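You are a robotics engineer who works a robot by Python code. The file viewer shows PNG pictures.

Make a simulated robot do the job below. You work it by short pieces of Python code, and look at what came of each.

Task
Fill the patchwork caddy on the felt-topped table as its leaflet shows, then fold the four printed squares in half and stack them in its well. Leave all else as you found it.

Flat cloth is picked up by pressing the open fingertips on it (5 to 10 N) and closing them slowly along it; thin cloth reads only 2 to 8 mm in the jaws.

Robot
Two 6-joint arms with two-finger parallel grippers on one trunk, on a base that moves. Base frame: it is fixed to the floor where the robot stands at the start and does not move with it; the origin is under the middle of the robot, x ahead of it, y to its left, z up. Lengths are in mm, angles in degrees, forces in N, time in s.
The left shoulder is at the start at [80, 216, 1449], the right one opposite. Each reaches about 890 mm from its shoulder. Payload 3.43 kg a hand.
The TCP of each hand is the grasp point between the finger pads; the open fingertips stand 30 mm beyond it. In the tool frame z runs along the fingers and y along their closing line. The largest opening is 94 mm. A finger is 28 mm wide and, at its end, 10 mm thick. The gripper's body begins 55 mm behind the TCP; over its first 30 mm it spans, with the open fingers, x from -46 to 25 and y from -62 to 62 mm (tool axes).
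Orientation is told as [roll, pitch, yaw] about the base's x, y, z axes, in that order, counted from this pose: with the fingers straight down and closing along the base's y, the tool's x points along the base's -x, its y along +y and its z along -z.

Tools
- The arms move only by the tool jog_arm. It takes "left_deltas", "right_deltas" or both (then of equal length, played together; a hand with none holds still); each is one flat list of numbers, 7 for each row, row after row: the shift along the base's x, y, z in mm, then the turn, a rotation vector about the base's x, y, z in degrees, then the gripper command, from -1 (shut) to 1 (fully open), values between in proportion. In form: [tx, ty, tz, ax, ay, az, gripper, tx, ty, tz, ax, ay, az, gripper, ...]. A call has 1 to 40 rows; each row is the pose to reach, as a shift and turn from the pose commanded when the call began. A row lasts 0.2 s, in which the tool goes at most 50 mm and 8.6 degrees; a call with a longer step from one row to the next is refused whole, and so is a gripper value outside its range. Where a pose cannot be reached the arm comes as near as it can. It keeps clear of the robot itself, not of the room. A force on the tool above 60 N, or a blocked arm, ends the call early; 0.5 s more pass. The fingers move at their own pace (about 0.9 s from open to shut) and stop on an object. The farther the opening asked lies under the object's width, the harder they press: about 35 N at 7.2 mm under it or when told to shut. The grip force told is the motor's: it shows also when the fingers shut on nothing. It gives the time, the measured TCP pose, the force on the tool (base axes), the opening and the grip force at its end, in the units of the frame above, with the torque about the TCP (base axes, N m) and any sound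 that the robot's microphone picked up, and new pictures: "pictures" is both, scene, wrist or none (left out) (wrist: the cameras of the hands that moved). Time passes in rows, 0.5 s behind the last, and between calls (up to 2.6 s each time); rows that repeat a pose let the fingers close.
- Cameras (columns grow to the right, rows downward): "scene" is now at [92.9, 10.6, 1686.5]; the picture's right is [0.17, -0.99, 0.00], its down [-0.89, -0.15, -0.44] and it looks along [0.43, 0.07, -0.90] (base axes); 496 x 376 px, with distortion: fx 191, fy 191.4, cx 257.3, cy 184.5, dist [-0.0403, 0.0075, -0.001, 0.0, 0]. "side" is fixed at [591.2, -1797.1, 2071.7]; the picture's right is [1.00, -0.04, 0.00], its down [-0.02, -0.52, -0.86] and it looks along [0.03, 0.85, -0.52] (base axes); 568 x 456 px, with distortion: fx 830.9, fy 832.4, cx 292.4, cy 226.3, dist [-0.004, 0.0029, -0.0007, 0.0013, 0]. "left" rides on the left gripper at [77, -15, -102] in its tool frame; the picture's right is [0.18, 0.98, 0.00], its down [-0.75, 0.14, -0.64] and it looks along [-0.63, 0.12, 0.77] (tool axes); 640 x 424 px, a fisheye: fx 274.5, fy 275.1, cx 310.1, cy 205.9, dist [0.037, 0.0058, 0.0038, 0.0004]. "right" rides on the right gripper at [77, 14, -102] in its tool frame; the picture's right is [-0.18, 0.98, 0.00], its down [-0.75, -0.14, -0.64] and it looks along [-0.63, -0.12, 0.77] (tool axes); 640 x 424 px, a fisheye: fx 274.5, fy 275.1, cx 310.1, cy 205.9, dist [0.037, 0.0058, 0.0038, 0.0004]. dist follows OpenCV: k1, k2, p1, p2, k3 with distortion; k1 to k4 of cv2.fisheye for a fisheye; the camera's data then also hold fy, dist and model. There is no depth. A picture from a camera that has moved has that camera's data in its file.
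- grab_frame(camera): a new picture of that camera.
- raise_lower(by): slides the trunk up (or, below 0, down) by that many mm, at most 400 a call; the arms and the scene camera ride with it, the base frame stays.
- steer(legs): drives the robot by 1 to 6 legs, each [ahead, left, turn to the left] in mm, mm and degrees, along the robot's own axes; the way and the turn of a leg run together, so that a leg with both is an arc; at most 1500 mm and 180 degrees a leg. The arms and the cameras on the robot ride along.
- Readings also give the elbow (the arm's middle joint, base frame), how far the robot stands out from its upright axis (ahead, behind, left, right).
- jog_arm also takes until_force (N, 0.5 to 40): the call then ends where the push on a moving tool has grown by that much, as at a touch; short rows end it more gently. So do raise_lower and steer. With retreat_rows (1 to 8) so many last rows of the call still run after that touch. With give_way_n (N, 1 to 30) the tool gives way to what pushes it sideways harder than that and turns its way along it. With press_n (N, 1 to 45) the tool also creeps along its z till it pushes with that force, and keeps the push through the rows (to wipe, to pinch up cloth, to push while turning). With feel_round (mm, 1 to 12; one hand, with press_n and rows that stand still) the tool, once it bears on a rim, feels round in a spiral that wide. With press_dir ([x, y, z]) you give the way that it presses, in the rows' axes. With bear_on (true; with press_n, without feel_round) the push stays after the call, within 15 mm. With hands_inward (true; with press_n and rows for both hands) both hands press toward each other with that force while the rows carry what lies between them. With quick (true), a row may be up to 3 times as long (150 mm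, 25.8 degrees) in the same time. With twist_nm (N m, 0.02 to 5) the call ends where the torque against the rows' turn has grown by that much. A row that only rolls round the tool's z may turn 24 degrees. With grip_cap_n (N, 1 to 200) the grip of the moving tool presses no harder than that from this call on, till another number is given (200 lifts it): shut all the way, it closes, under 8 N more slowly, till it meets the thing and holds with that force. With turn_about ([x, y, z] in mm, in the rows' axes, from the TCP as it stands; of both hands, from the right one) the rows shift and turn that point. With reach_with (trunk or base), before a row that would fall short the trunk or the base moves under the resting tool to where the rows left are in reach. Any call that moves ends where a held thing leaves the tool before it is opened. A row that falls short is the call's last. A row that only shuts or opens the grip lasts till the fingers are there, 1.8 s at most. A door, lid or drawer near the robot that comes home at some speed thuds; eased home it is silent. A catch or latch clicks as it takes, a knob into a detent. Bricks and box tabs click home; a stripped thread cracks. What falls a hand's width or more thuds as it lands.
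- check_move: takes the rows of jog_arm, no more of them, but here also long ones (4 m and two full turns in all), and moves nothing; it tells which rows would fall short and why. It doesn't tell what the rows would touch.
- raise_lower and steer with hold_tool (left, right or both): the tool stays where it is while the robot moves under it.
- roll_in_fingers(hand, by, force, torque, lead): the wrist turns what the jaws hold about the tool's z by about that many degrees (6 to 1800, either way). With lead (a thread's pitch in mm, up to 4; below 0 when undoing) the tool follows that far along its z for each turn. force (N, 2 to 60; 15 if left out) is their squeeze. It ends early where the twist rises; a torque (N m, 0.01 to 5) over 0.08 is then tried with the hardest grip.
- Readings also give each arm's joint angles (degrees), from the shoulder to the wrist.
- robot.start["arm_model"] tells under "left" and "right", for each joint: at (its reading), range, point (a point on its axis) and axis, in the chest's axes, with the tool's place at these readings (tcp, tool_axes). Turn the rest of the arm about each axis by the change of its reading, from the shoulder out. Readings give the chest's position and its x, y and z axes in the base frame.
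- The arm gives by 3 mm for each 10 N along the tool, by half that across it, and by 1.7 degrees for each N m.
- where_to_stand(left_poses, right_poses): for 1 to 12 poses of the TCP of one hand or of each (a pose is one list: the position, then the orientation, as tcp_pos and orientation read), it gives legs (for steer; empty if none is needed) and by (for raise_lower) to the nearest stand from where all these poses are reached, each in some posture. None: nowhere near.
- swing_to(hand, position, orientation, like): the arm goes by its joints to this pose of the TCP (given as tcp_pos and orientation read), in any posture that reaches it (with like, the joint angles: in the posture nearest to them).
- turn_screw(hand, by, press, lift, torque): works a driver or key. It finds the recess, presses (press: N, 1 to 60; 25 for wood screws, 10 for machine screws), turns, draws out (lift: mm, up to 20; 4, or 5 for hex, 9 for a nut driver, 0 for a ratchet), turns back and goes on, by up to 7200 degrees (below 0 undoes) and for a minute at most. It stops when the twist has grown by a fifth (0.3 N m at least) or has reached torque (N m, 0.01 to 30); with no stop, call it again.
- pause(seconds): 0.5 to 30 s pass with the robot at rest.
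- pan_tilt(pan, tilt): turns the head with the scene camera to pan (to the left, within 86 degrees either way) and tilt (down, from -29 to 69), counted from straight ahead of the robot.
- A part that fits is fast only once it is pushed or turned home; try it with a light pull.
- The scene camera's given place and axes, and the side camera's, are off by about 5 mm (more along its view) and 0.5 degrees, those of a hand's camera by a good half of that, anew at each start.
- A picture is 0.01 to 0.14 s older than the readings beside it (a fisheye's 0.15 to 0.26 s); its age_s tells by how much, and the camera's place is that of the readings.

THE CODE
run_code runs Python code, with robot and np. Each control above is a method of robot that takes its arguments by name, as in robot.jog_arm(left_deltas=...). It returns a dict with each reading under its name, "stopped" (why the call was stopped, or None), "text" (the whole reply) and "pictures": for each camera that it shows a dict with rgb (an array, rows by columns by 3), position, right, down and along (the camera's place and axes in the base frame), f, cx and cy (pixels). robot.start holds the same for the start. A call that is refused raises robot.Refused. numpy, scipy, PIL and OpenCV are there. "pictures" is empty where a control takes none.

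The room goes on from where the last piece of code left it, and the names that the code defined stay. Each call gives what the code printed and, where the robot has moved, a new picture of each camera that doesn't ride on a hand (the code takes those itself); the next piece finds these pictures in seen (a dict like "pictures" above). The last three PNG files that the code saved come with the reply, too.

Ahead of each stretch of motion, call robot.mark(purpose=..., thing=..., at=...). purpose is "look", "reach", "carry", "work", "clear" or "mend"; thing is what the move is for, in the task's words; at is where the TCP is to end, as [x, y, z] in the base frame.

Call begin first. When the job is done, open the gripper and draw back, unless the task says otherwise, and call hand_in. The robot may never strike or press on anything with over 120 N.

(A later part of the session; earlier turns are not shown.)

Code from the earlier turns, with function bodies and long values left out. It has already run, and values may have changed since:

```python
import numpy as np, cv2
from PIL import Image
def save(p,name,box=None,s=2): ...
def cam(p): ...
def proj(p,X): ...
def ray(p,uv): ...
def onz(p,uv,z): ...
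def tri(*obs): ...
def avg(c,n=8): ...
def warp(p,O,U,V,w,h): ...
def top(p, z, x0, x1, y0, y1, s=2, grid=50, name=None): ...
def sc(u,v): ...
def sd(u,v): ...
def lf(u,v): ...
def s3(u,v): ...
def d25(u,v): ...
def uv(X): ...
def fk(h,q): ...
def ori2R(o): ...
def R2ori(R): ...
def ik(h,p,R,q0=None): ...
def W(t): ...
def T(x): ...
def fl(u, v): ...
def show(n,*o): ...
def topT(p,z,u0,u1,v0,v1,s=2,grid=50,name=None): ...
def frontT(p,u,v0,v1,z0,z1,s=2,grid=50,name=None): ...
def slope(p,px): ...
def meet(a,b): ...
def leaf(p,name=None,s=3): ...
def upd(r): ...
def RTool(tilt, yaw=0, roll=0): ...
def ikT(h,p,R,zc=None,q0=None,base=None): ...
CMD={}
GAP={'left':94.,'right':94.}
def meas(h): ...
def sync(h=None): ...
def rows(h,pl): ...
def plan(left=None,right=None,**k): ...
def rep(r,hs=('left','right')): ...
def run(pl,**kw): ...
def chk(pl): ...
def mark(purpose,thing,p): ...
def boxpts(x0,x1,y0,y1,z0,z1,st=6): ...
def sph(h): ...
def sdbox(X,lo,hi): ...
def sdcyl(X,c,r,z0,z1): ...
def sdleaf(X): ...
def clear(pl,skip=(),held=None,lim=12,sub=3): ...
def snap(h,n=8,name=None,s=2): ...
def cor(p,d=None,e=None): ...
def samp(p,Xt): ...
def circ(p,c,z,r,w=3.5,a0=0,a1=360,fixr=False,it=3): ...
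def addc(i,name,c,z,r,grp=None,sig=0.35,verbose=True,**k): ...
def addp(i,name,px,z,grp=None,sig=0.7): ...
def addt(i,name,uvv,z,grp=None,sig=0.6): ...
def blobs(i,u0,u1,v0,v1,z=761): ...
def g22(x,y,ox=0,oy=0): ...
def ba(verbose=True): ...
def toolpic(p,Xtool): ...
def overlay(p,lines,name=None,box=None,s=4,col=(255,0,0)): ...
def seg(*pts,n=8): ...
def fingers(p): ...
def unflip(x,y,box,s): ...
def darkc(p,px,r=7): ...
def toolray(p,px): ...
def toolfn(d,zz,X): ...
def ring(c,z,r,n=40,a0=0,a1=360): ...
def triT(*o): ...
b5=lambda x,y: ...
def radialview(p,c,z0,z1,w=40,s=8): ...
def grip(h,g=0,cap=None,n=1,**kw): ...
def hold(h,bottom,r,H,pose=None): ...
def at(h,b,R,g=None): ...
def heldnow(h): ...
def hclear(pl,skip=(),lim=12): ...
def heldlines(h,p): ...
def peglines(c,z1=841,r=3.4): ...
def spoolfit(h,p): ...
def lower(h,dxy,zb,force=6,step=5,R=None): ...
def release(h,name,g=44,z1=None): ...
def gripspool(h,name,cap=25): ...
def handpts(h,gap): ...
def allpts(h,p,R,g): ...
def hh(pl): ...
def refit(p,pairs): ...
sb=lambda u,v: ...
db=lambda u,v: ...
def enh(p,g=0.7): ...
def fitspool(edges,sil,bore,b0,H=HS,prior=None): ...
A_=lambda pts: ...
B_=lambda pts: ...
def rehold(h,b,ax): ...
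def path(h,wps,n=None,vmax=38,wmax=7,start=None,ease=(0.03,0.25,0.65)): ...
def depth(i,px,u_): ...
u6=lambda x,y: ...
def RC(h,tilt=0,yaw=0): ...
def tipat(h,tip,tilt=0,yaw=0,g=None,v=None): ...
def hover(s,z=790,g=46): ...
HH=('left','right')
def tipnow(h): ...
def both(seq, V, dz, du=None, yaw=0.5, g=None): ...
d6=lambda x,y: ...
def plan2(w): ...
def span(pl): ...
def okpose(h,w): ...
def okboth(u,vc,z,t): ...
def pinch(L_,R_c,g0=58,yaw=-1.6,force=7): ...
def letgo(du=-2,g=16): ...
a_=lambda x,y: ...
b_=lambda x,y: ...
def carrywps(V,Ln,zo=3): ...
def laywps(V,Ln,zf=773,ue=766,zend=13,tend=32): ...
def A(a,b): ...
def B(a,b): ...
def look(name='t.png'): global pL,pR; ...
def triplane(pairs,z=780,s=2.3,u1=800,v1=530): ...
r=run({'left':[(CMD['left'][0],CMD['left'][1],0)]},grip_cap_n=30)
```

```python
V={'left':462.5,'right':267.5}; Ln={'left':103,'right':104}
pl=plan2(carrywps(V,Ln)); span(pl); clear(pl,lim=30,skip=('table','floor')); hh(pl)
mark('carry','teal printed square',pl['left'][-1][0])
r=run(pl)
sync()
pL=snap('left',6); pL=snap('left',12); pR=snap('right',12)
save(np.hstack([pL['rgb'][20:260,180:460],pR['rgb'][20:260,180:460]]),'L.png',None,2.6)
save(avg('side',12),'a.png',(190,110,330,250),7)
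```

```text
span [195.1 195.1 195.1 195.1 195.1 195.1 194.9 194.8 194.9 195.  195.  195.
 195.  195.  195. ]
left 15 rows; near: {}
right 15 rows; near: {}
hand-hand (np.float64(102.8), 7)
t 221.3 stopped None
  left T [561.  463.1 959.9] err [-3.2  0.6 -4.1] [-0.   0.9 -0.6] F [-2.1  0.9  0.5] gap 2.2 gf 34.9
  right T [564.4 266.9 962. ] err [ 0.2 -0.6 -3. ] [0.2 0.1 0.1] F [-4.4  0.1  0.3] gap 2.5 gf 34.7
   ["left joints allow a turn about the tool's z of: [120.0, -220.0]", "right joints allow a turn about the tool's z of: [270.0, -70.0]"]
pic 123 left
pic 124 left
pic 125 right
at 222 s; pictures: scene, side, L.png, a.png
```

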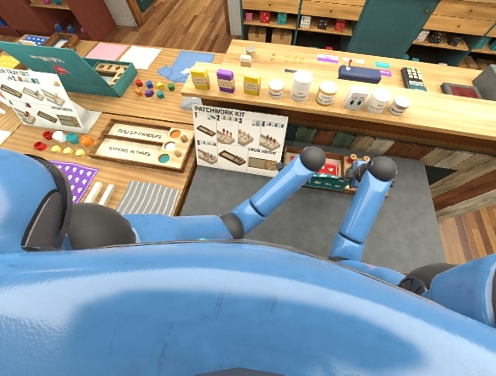

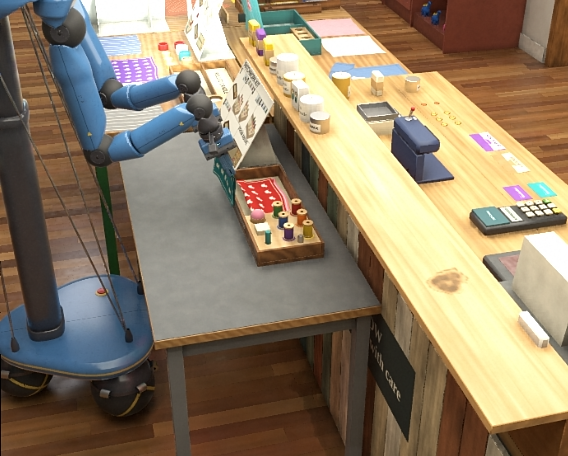

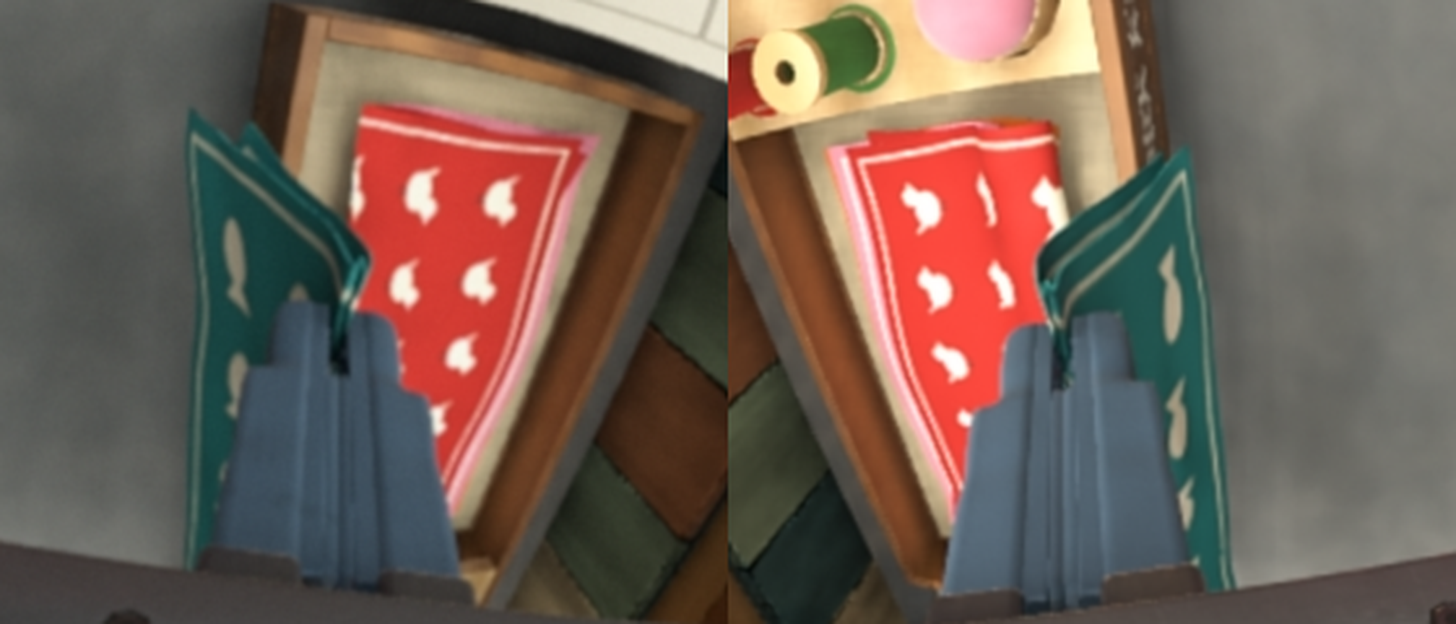

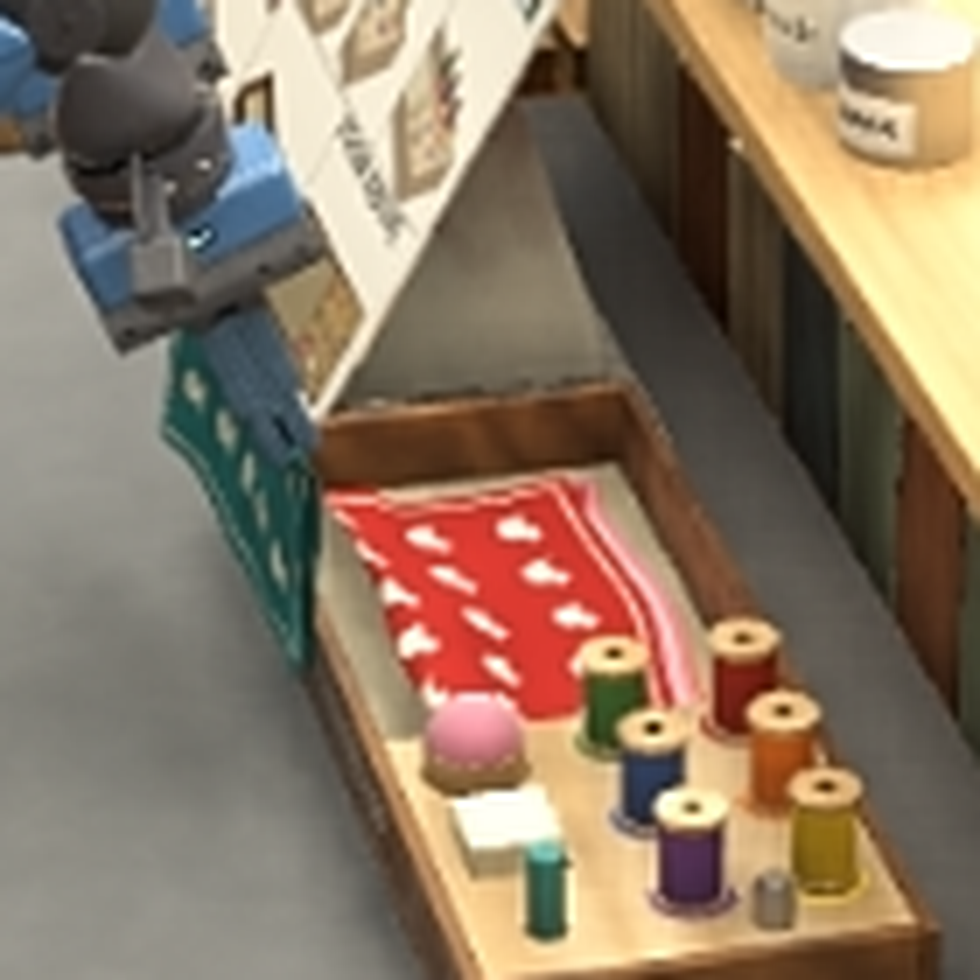

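```python
w=laywps(V,{'left':102,'right':102},778,761,31,36)
pl=plan2(w); span(pl); clear(pl,lim=30,skip=('table','floor')); hh(pl); chk(pl)
for x in pl['right']: print((x[0]+30*x[1][:,2]).round(0),end=' ')
```

```text
span [195.7 195.2 195.  195.  195.  195.  195.  195.  195.  195.  195.  195.
 195.  195.  195.  195.  195.  195.  195.  195. ]
left 20 rows; near: {('finger', 'front'): (24.7, 19)}
right 20 rows; near: {('finger', 'front'): (24.7, 19)}
hand-hand (np.float64(103.0), 2)
every row is in reach
[590. 267. 934.] [618. 267. 933.] [646. 267. 932.] [672. 267. 929.] [698. 267. 920.] [722. 267. 911.] [740. 267. 901.] [756. 267. 893.] [760. 268. 884.] [749. 268. 877.] [737. 267. 869.] [725. 267. 860.] [713. 268. 850.] [701. 268. 840.] [690. 268. 831.] [678. 268. 822.] [667. 268. 815.] [660. 268. 811.] [657. 268. 809.] [657. 268. 809.]
at 222 s; pictures: scene, side
```

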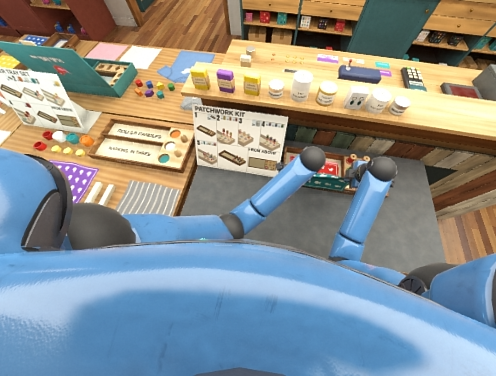

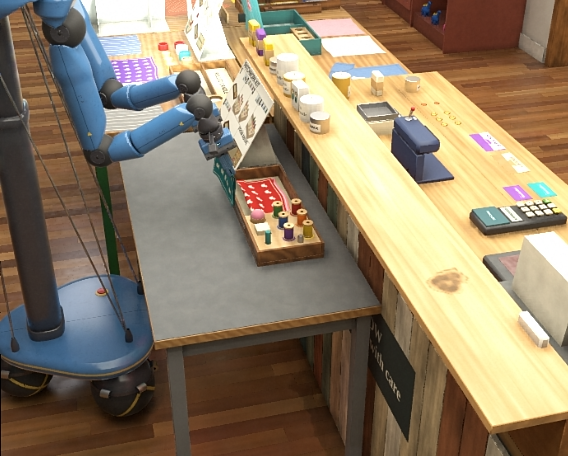

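```python
mark('carry','teal printed square',pl['left'][-1][0])
r=run(pl)
pR=snap('right',6); pR=snap('right',12); pL=snap('left',12)
im1=topT(cor(pR),779,590,810,210,400,4,20)
im2=topT(cor(pL),779,590,810,340,530,4,20)
Image.fromarray(np.hstack([im2,im1])).save('t.png')
save(np.hstack([pL['rgb'][60:260,230:430],pR['rgb'][60:260,190:390]]),'L.png',None,4)
save(avg('side',20),'a.png',(235,165,305,225),14)
```

```text
t 226.0 stopped None
  left T [639.9 462.7 833.4] err [0.5 0.2 0.1] [-0.  -0.1  0.1] F [0.7 0.3 1.3] gap 2.2 gf 35.1
  right T [639.3 267.3 833. ] err [-0.  -0.2 -0.3] [-0.1  0.1  0.3] F [-0.9 -0.3  2.2] gap 2.5 gf 35.5
   ["left joints allow a turn about the tool's z of: [130.0, -210.0]", "right joints allow a turn about the tool's z of: [270.0, -60.0]"]
pic 126 right
pic 127 right
pic 128 left
at 226 s; pictures: scene, side, t.png, L.png, a.png
```

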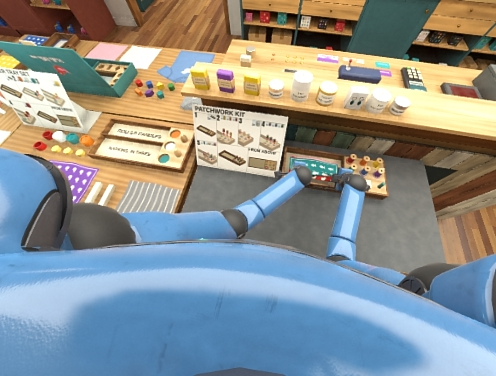

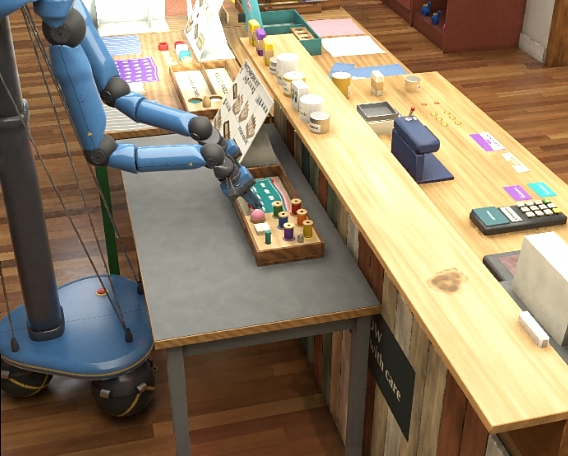

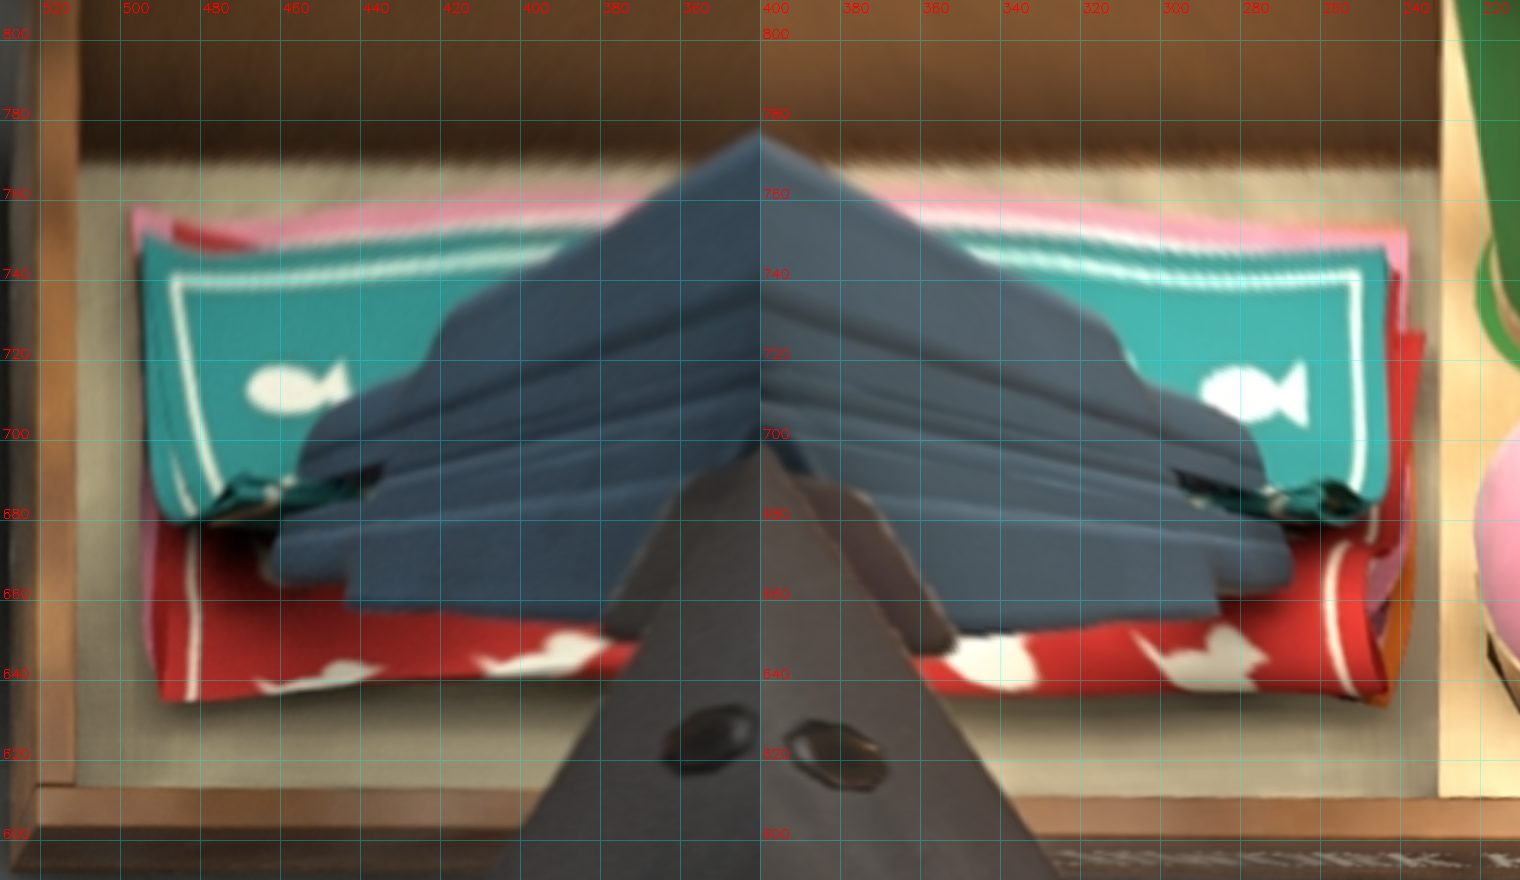

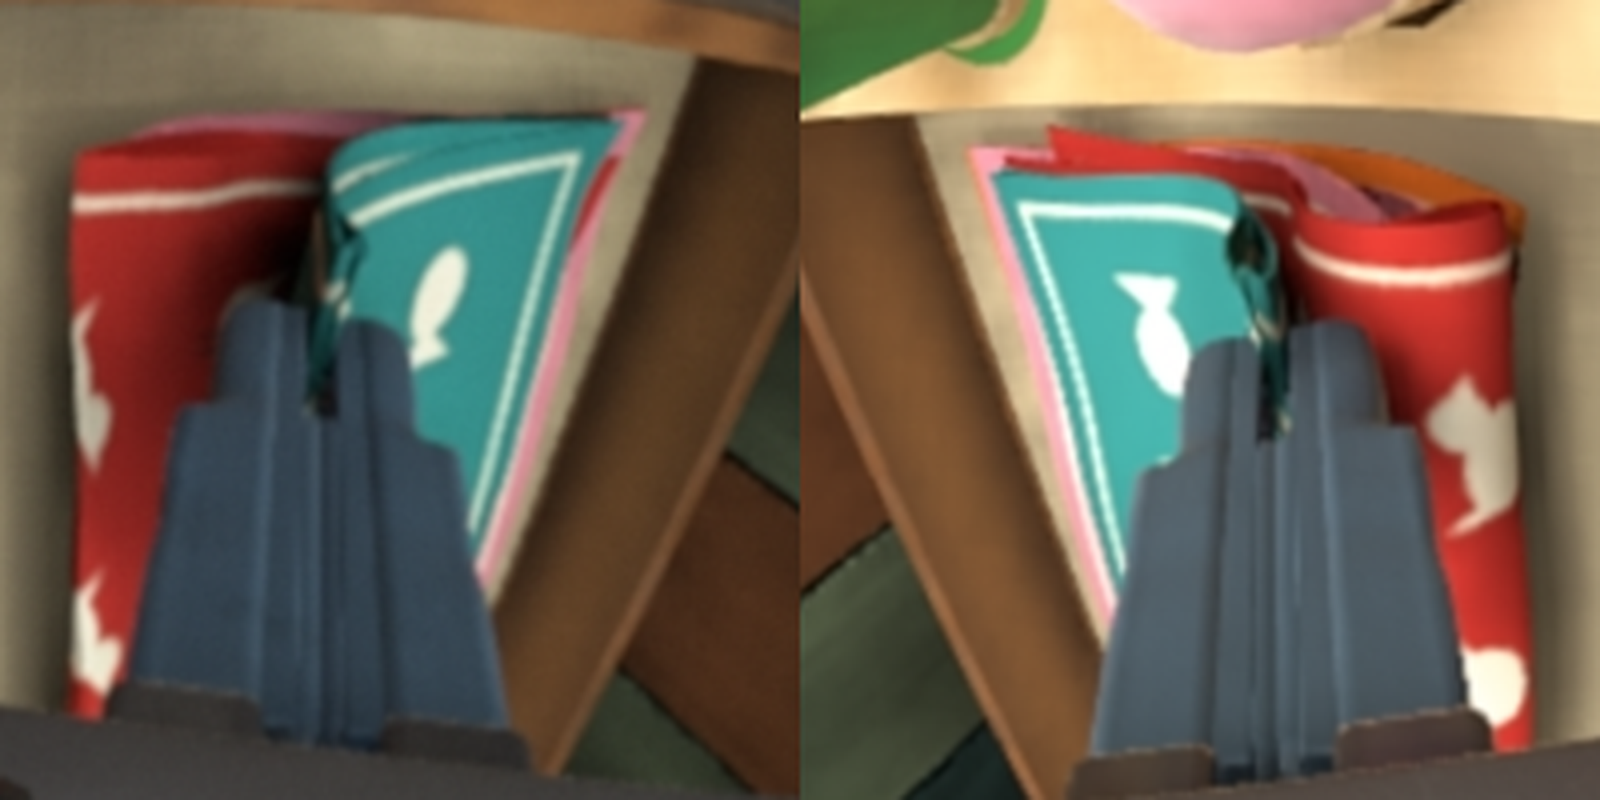

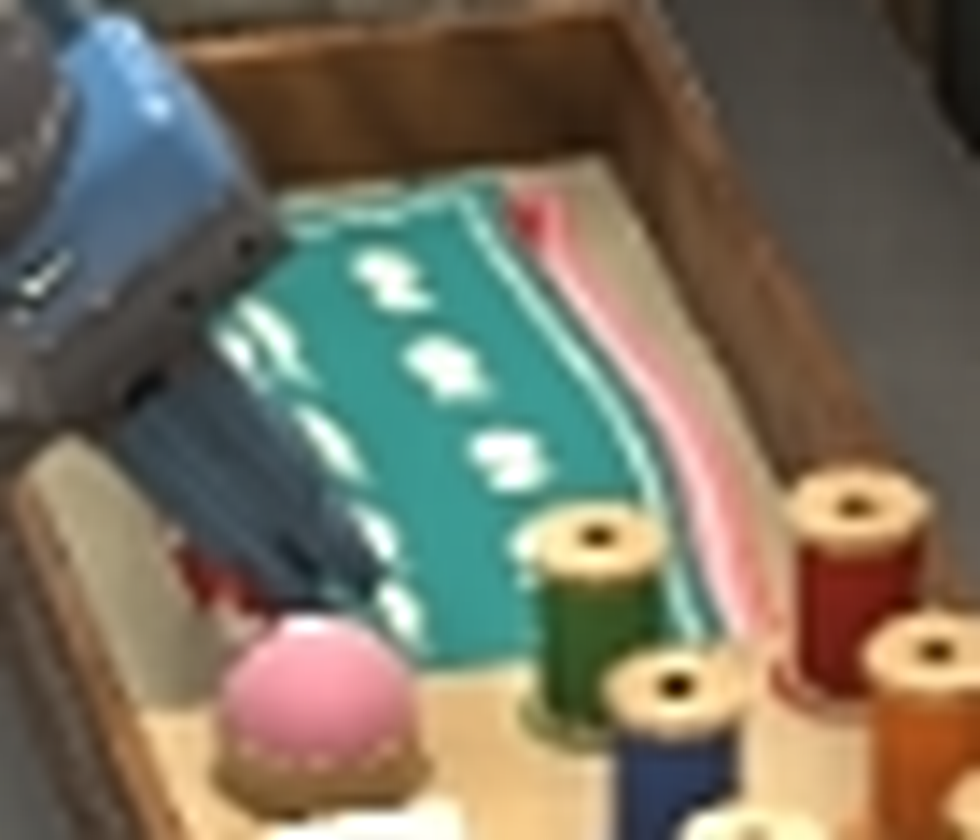

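```python
keep={h:CMD[h] for h in HH}; kg=dict(GAP)
pre={h:[tipat(h,(655,V[h],808.5),38.5,0.5,0),tipat(h,(652.5,V[h],807.5),41,0.5,0)] for h in HH}
for h in HH: CMD[h]=(pre[h][-1][0],pre[h][-1][1])
lg=letgo(du=-1,g=16)
for h in HH: CMD[h]=keep[h]
pl={h:pre[h]+lg[h] for h in HH}
clear(pl,lim=25,skip=('table','floor')); hh(pl); chk(pl)
```

```text
left 11 rows; near: {('finger', 'front'): (8.8, 5)}
right 11 rows; near: {('finger', 'front'): (8.8, 5)}
hand-hand (np.float64(103.0), 0)
every row is in reach
at 226 s; pictures: scene, side
```

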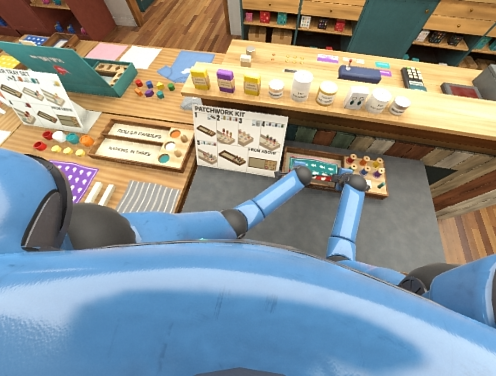

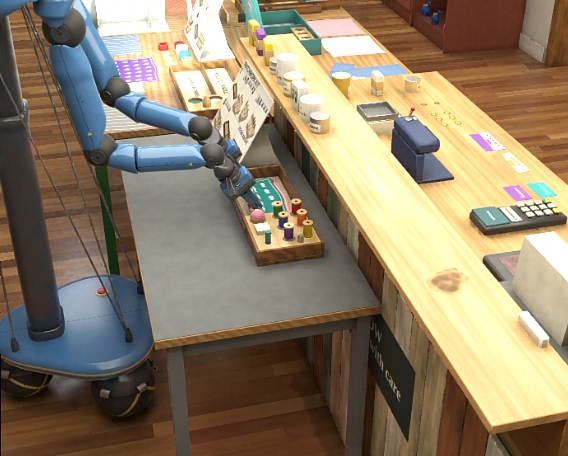

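```python
mark('clear','teal printed square',pl['left'][-1][0])
run(pl)
pR=snap('right',6); pR=snap('right',12); pL=snap('left',12)
im1=topT(cor(pR),780,590,800,210,530,2.3,20)
im2=topT(cor(pL),780,590,800,210,530,2.3,20)
Image.fromarray(np.hstack([im2,im1])).save('t.png')
save(avg('side',20),'a.png',(225,160,315,235),12)
save(np.hstack([pL['rgb'][60:260,230:430],pR['rgb'][60:260,190:390]]),'L.png',None,4)
```

```text
t 228.7 stopped None
  left T [575.5 462.8 895.7] err [0.1 0.3 0.2] [-0.2 -0.1 -0.1] F [2.1 0.5 1.3] gap 30.2 gf 0.2
  right T [575.8 267.9 895.1] err [ 0.4  0.4 -0.4] [-0.2 -0.  -0.2] F [ 1.4 -1.2  0.4] gap 30.5 gf 0.0
   ["left joints allow a turn about the tool's z of: [130.0, -210.0]", "right joints allow a turn about the tool's z of: [280.0, -60.0]"]
pic 129 right
pic 130 right
pic 131 left
at 229 s; pictures: scene, side, t.png, a.png, L.png
```

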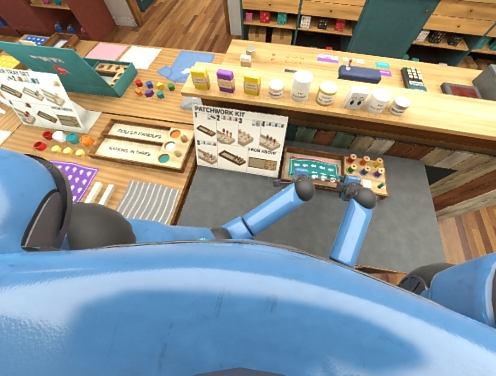

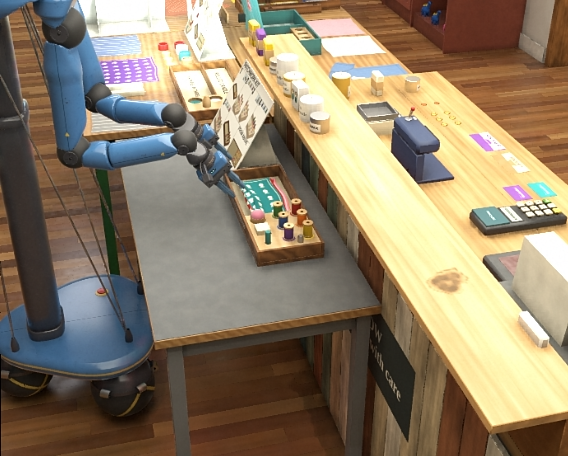

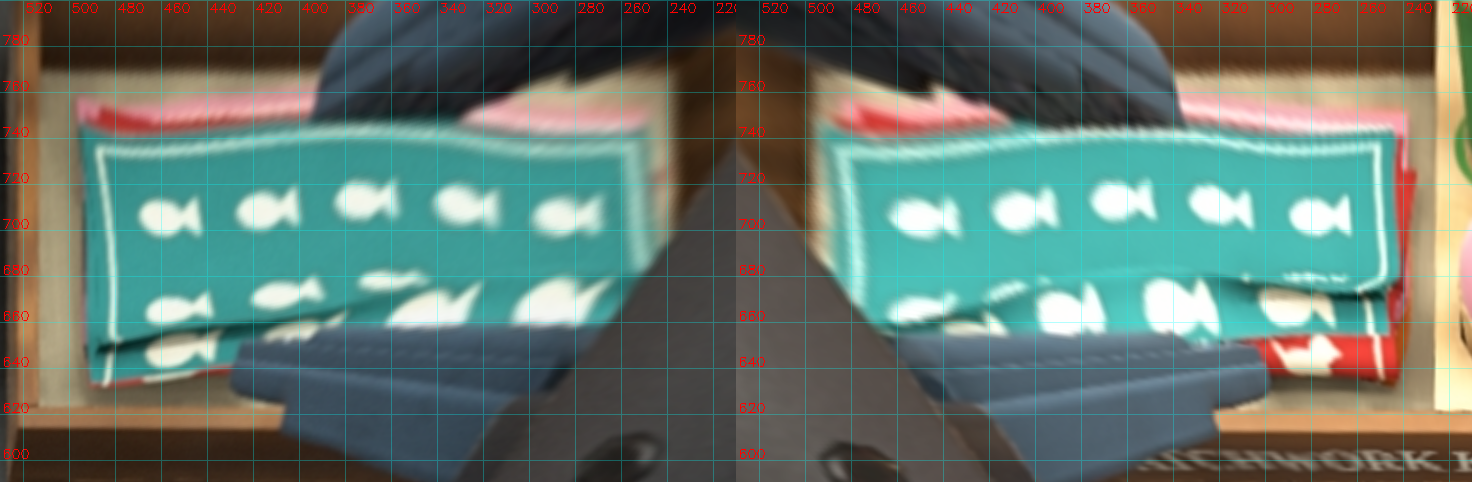

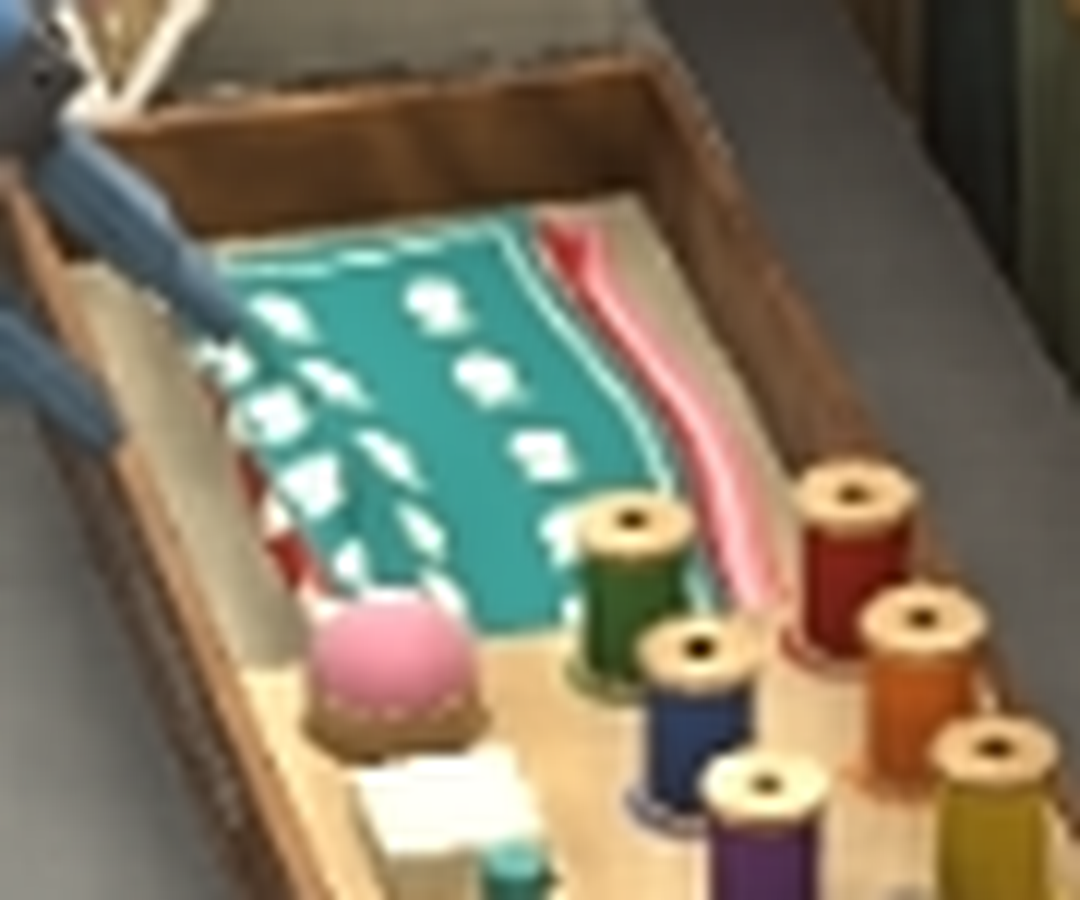

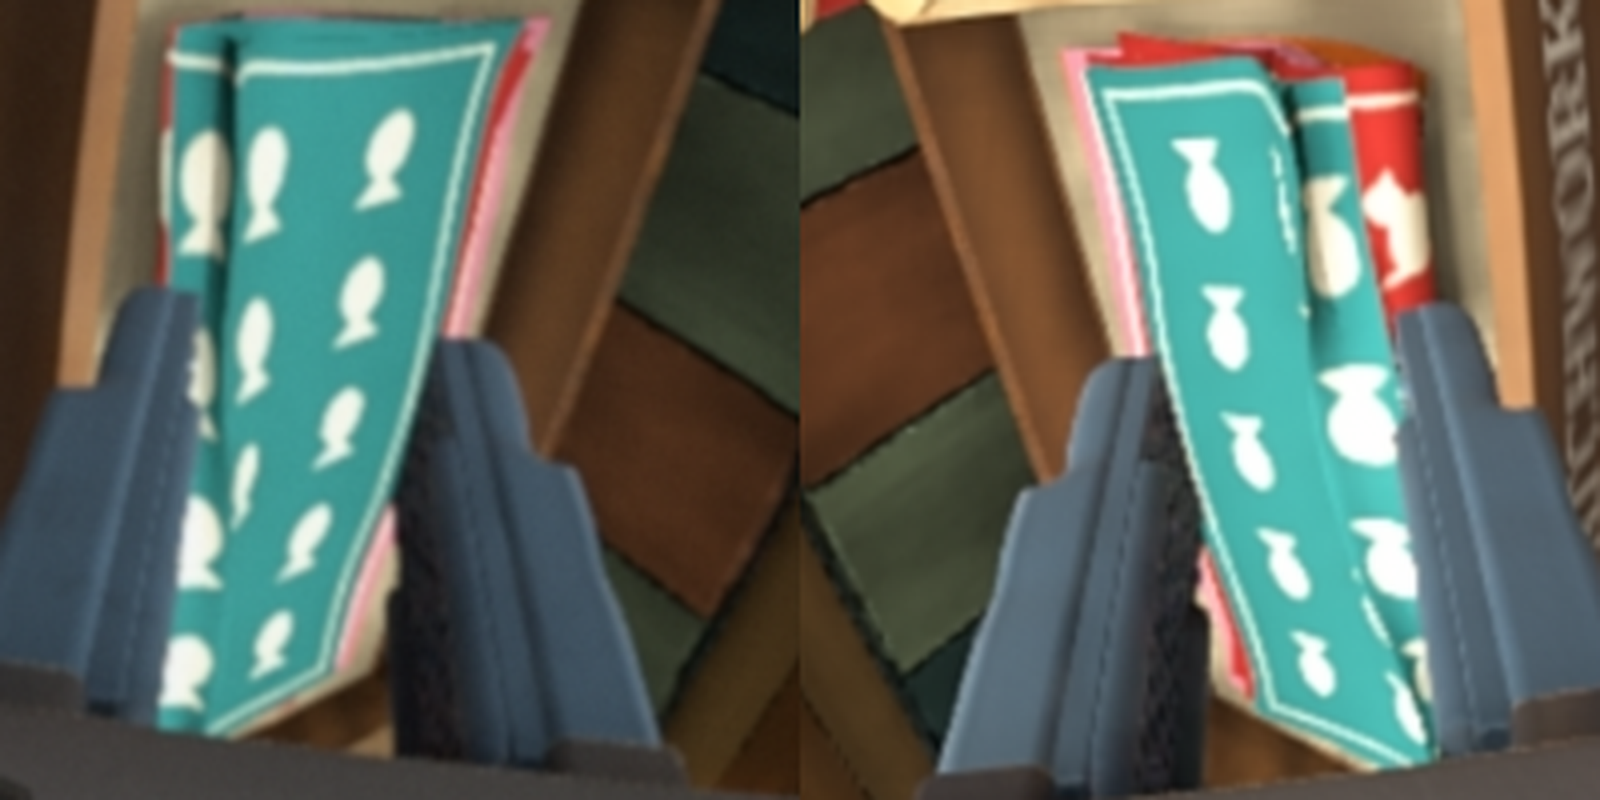

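```python
for nm,a,b in [('mid3 body',(430,310),(1066-736,312)),('mid3 tail',(478,286),(1092-736,288)),('mid4 body',(548,303),(1167-736,302)),('mid4 tail',(608,281),(1205-736,288)),
               ('r2 f1',(170,311),(915-736,310)),('r2 f2',(272,295),(1005-736,293)),('r1 f1',(160,217),(915-736,218)),('r1 f3',(357,200),(1113-736,202)),('r1 f5',(560,217),(1313-736,217))]:
    print(nm,triplane([(pL,a),(pR,b)]))
pL=snap('left',24); pR=snap('right',24)
save(pL,'L.png',(255,50,335,170),9)
save(pR,'R.png',(280,55,360,175),9)
save(avg('scene',30),'s.png',(275,140,355,190),14)
```

```text
mid3 body (array([646.5, 364.9, 800.3]), [0.3, 0.3])
mid3 tail (array([652. , 350.9, 804.2]), [0.3, 0.3])
mid4 body (array([646.9, 322.9, 803.4]), [0.1, 0.1])
mid4 tail (array([650.4, 306.4, 806.9]), [0.9, 0.9])
r2 f1 (array([666.9, 455.1, 777.9]), [0.2, 0.2])
r2 f2 (array([671.6, 412. , 780.6]), [0.3, 0.3])
r1 f1 (array([710.3, 458.6, 775.6]), [0.1, 0.1])
r1 f3 (array([718. , 370.8, 775.3]), [0.3, 0.3])
r1 f5 (array([710.1, 281.1, 776. ]), [0.0, 0.0])
pic 132 left
pic 133 right
at 229 s; pictures: L.png, R.png, s.png
```

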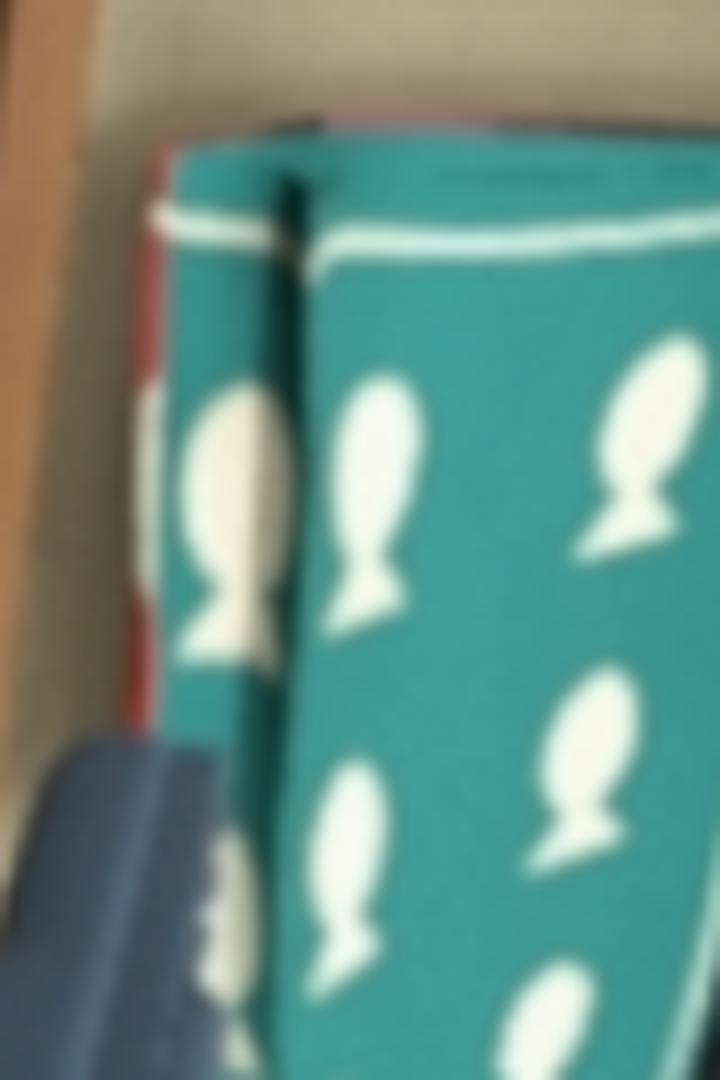

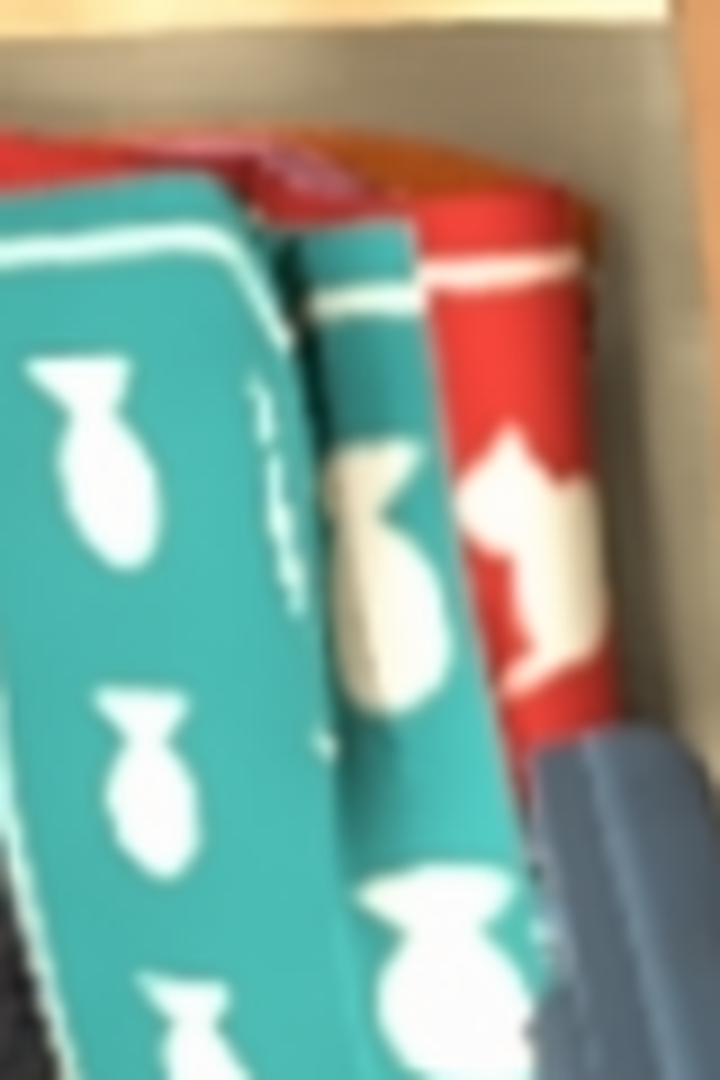

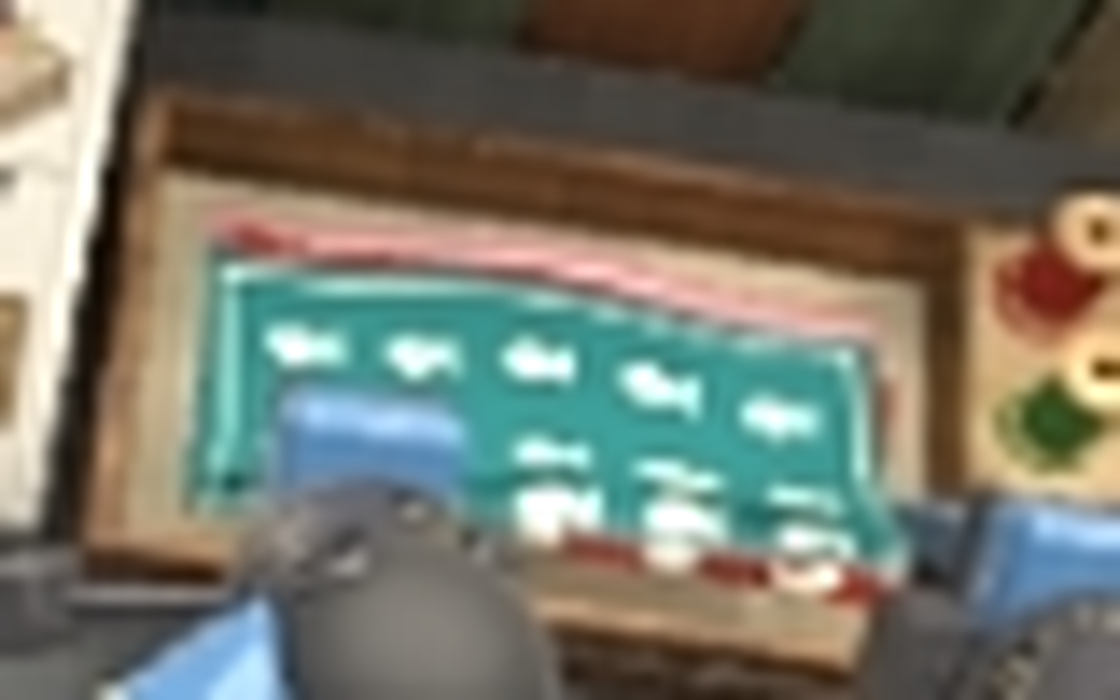

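```python
w={h:[tipat(h,(530,V[h]+4,918),32,0.5,62,30),tipat(h,(440,V[h]+15,950),18,0.5,94,30)] for h in HH}
pl=plan2(w); clear(pl,lim=45,skip=('table','floor')); hh(pl); chk(pl)
```

```text
left 9 rows; near: {}
right 9 rows; near: {}
hand-hand (np.float64(103.0), 0)
every row is in reach
at 229 s; pictures: scene, side
```

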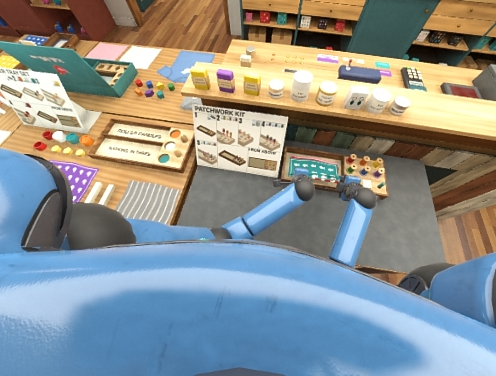

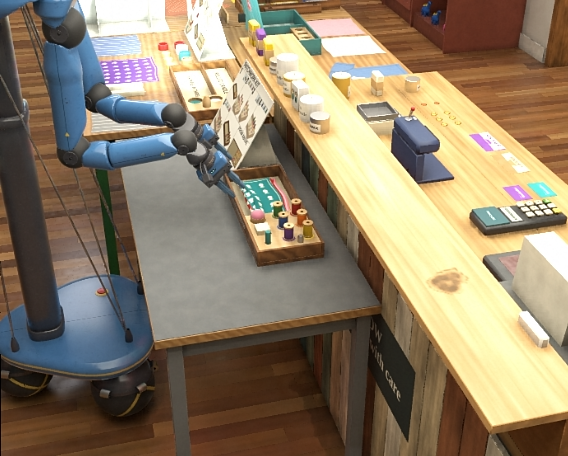

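```python
mark('clear','patchwork caddy',pl['left'][-1][0])
run(pl)
save(avg('side',20),'a.png',(205,150,335,275),8)
save(avg('scene',30),'s.png',(185,100,400,210),6)
pR=snap('right',6); pR=snap('right',12); pL=snap('left',12)
save(np.hstack([pL['rgb'],pR['rgb']]),'L.png',None,1.3)
```

```text
t 231.0 stopped None
  left T [431.4 477.8 978.5] err [ 0.7  0.3 -0. ] [ 0.1 -0.1  0.2] F [ 2.   0.6 -0.4] gap 91.8 gf 0.2
  right T [430.6 282.4 977.9] err [-0.2 -0.1 -0.6] [-0.2 -0.  -0.1] F [0.2 1.3 0.9] gap 92.0 gf 0.1
   ["left joints allow a turn about the tool's z of: [130.0, -210.0]", "right joints allow a turn about the tool's z of: [270.0, -60.0]"]
pic 134 right
pic 135 right
pic 136 left
at 231 s; pictures: scene, side, a.png, s.png, L.png
```

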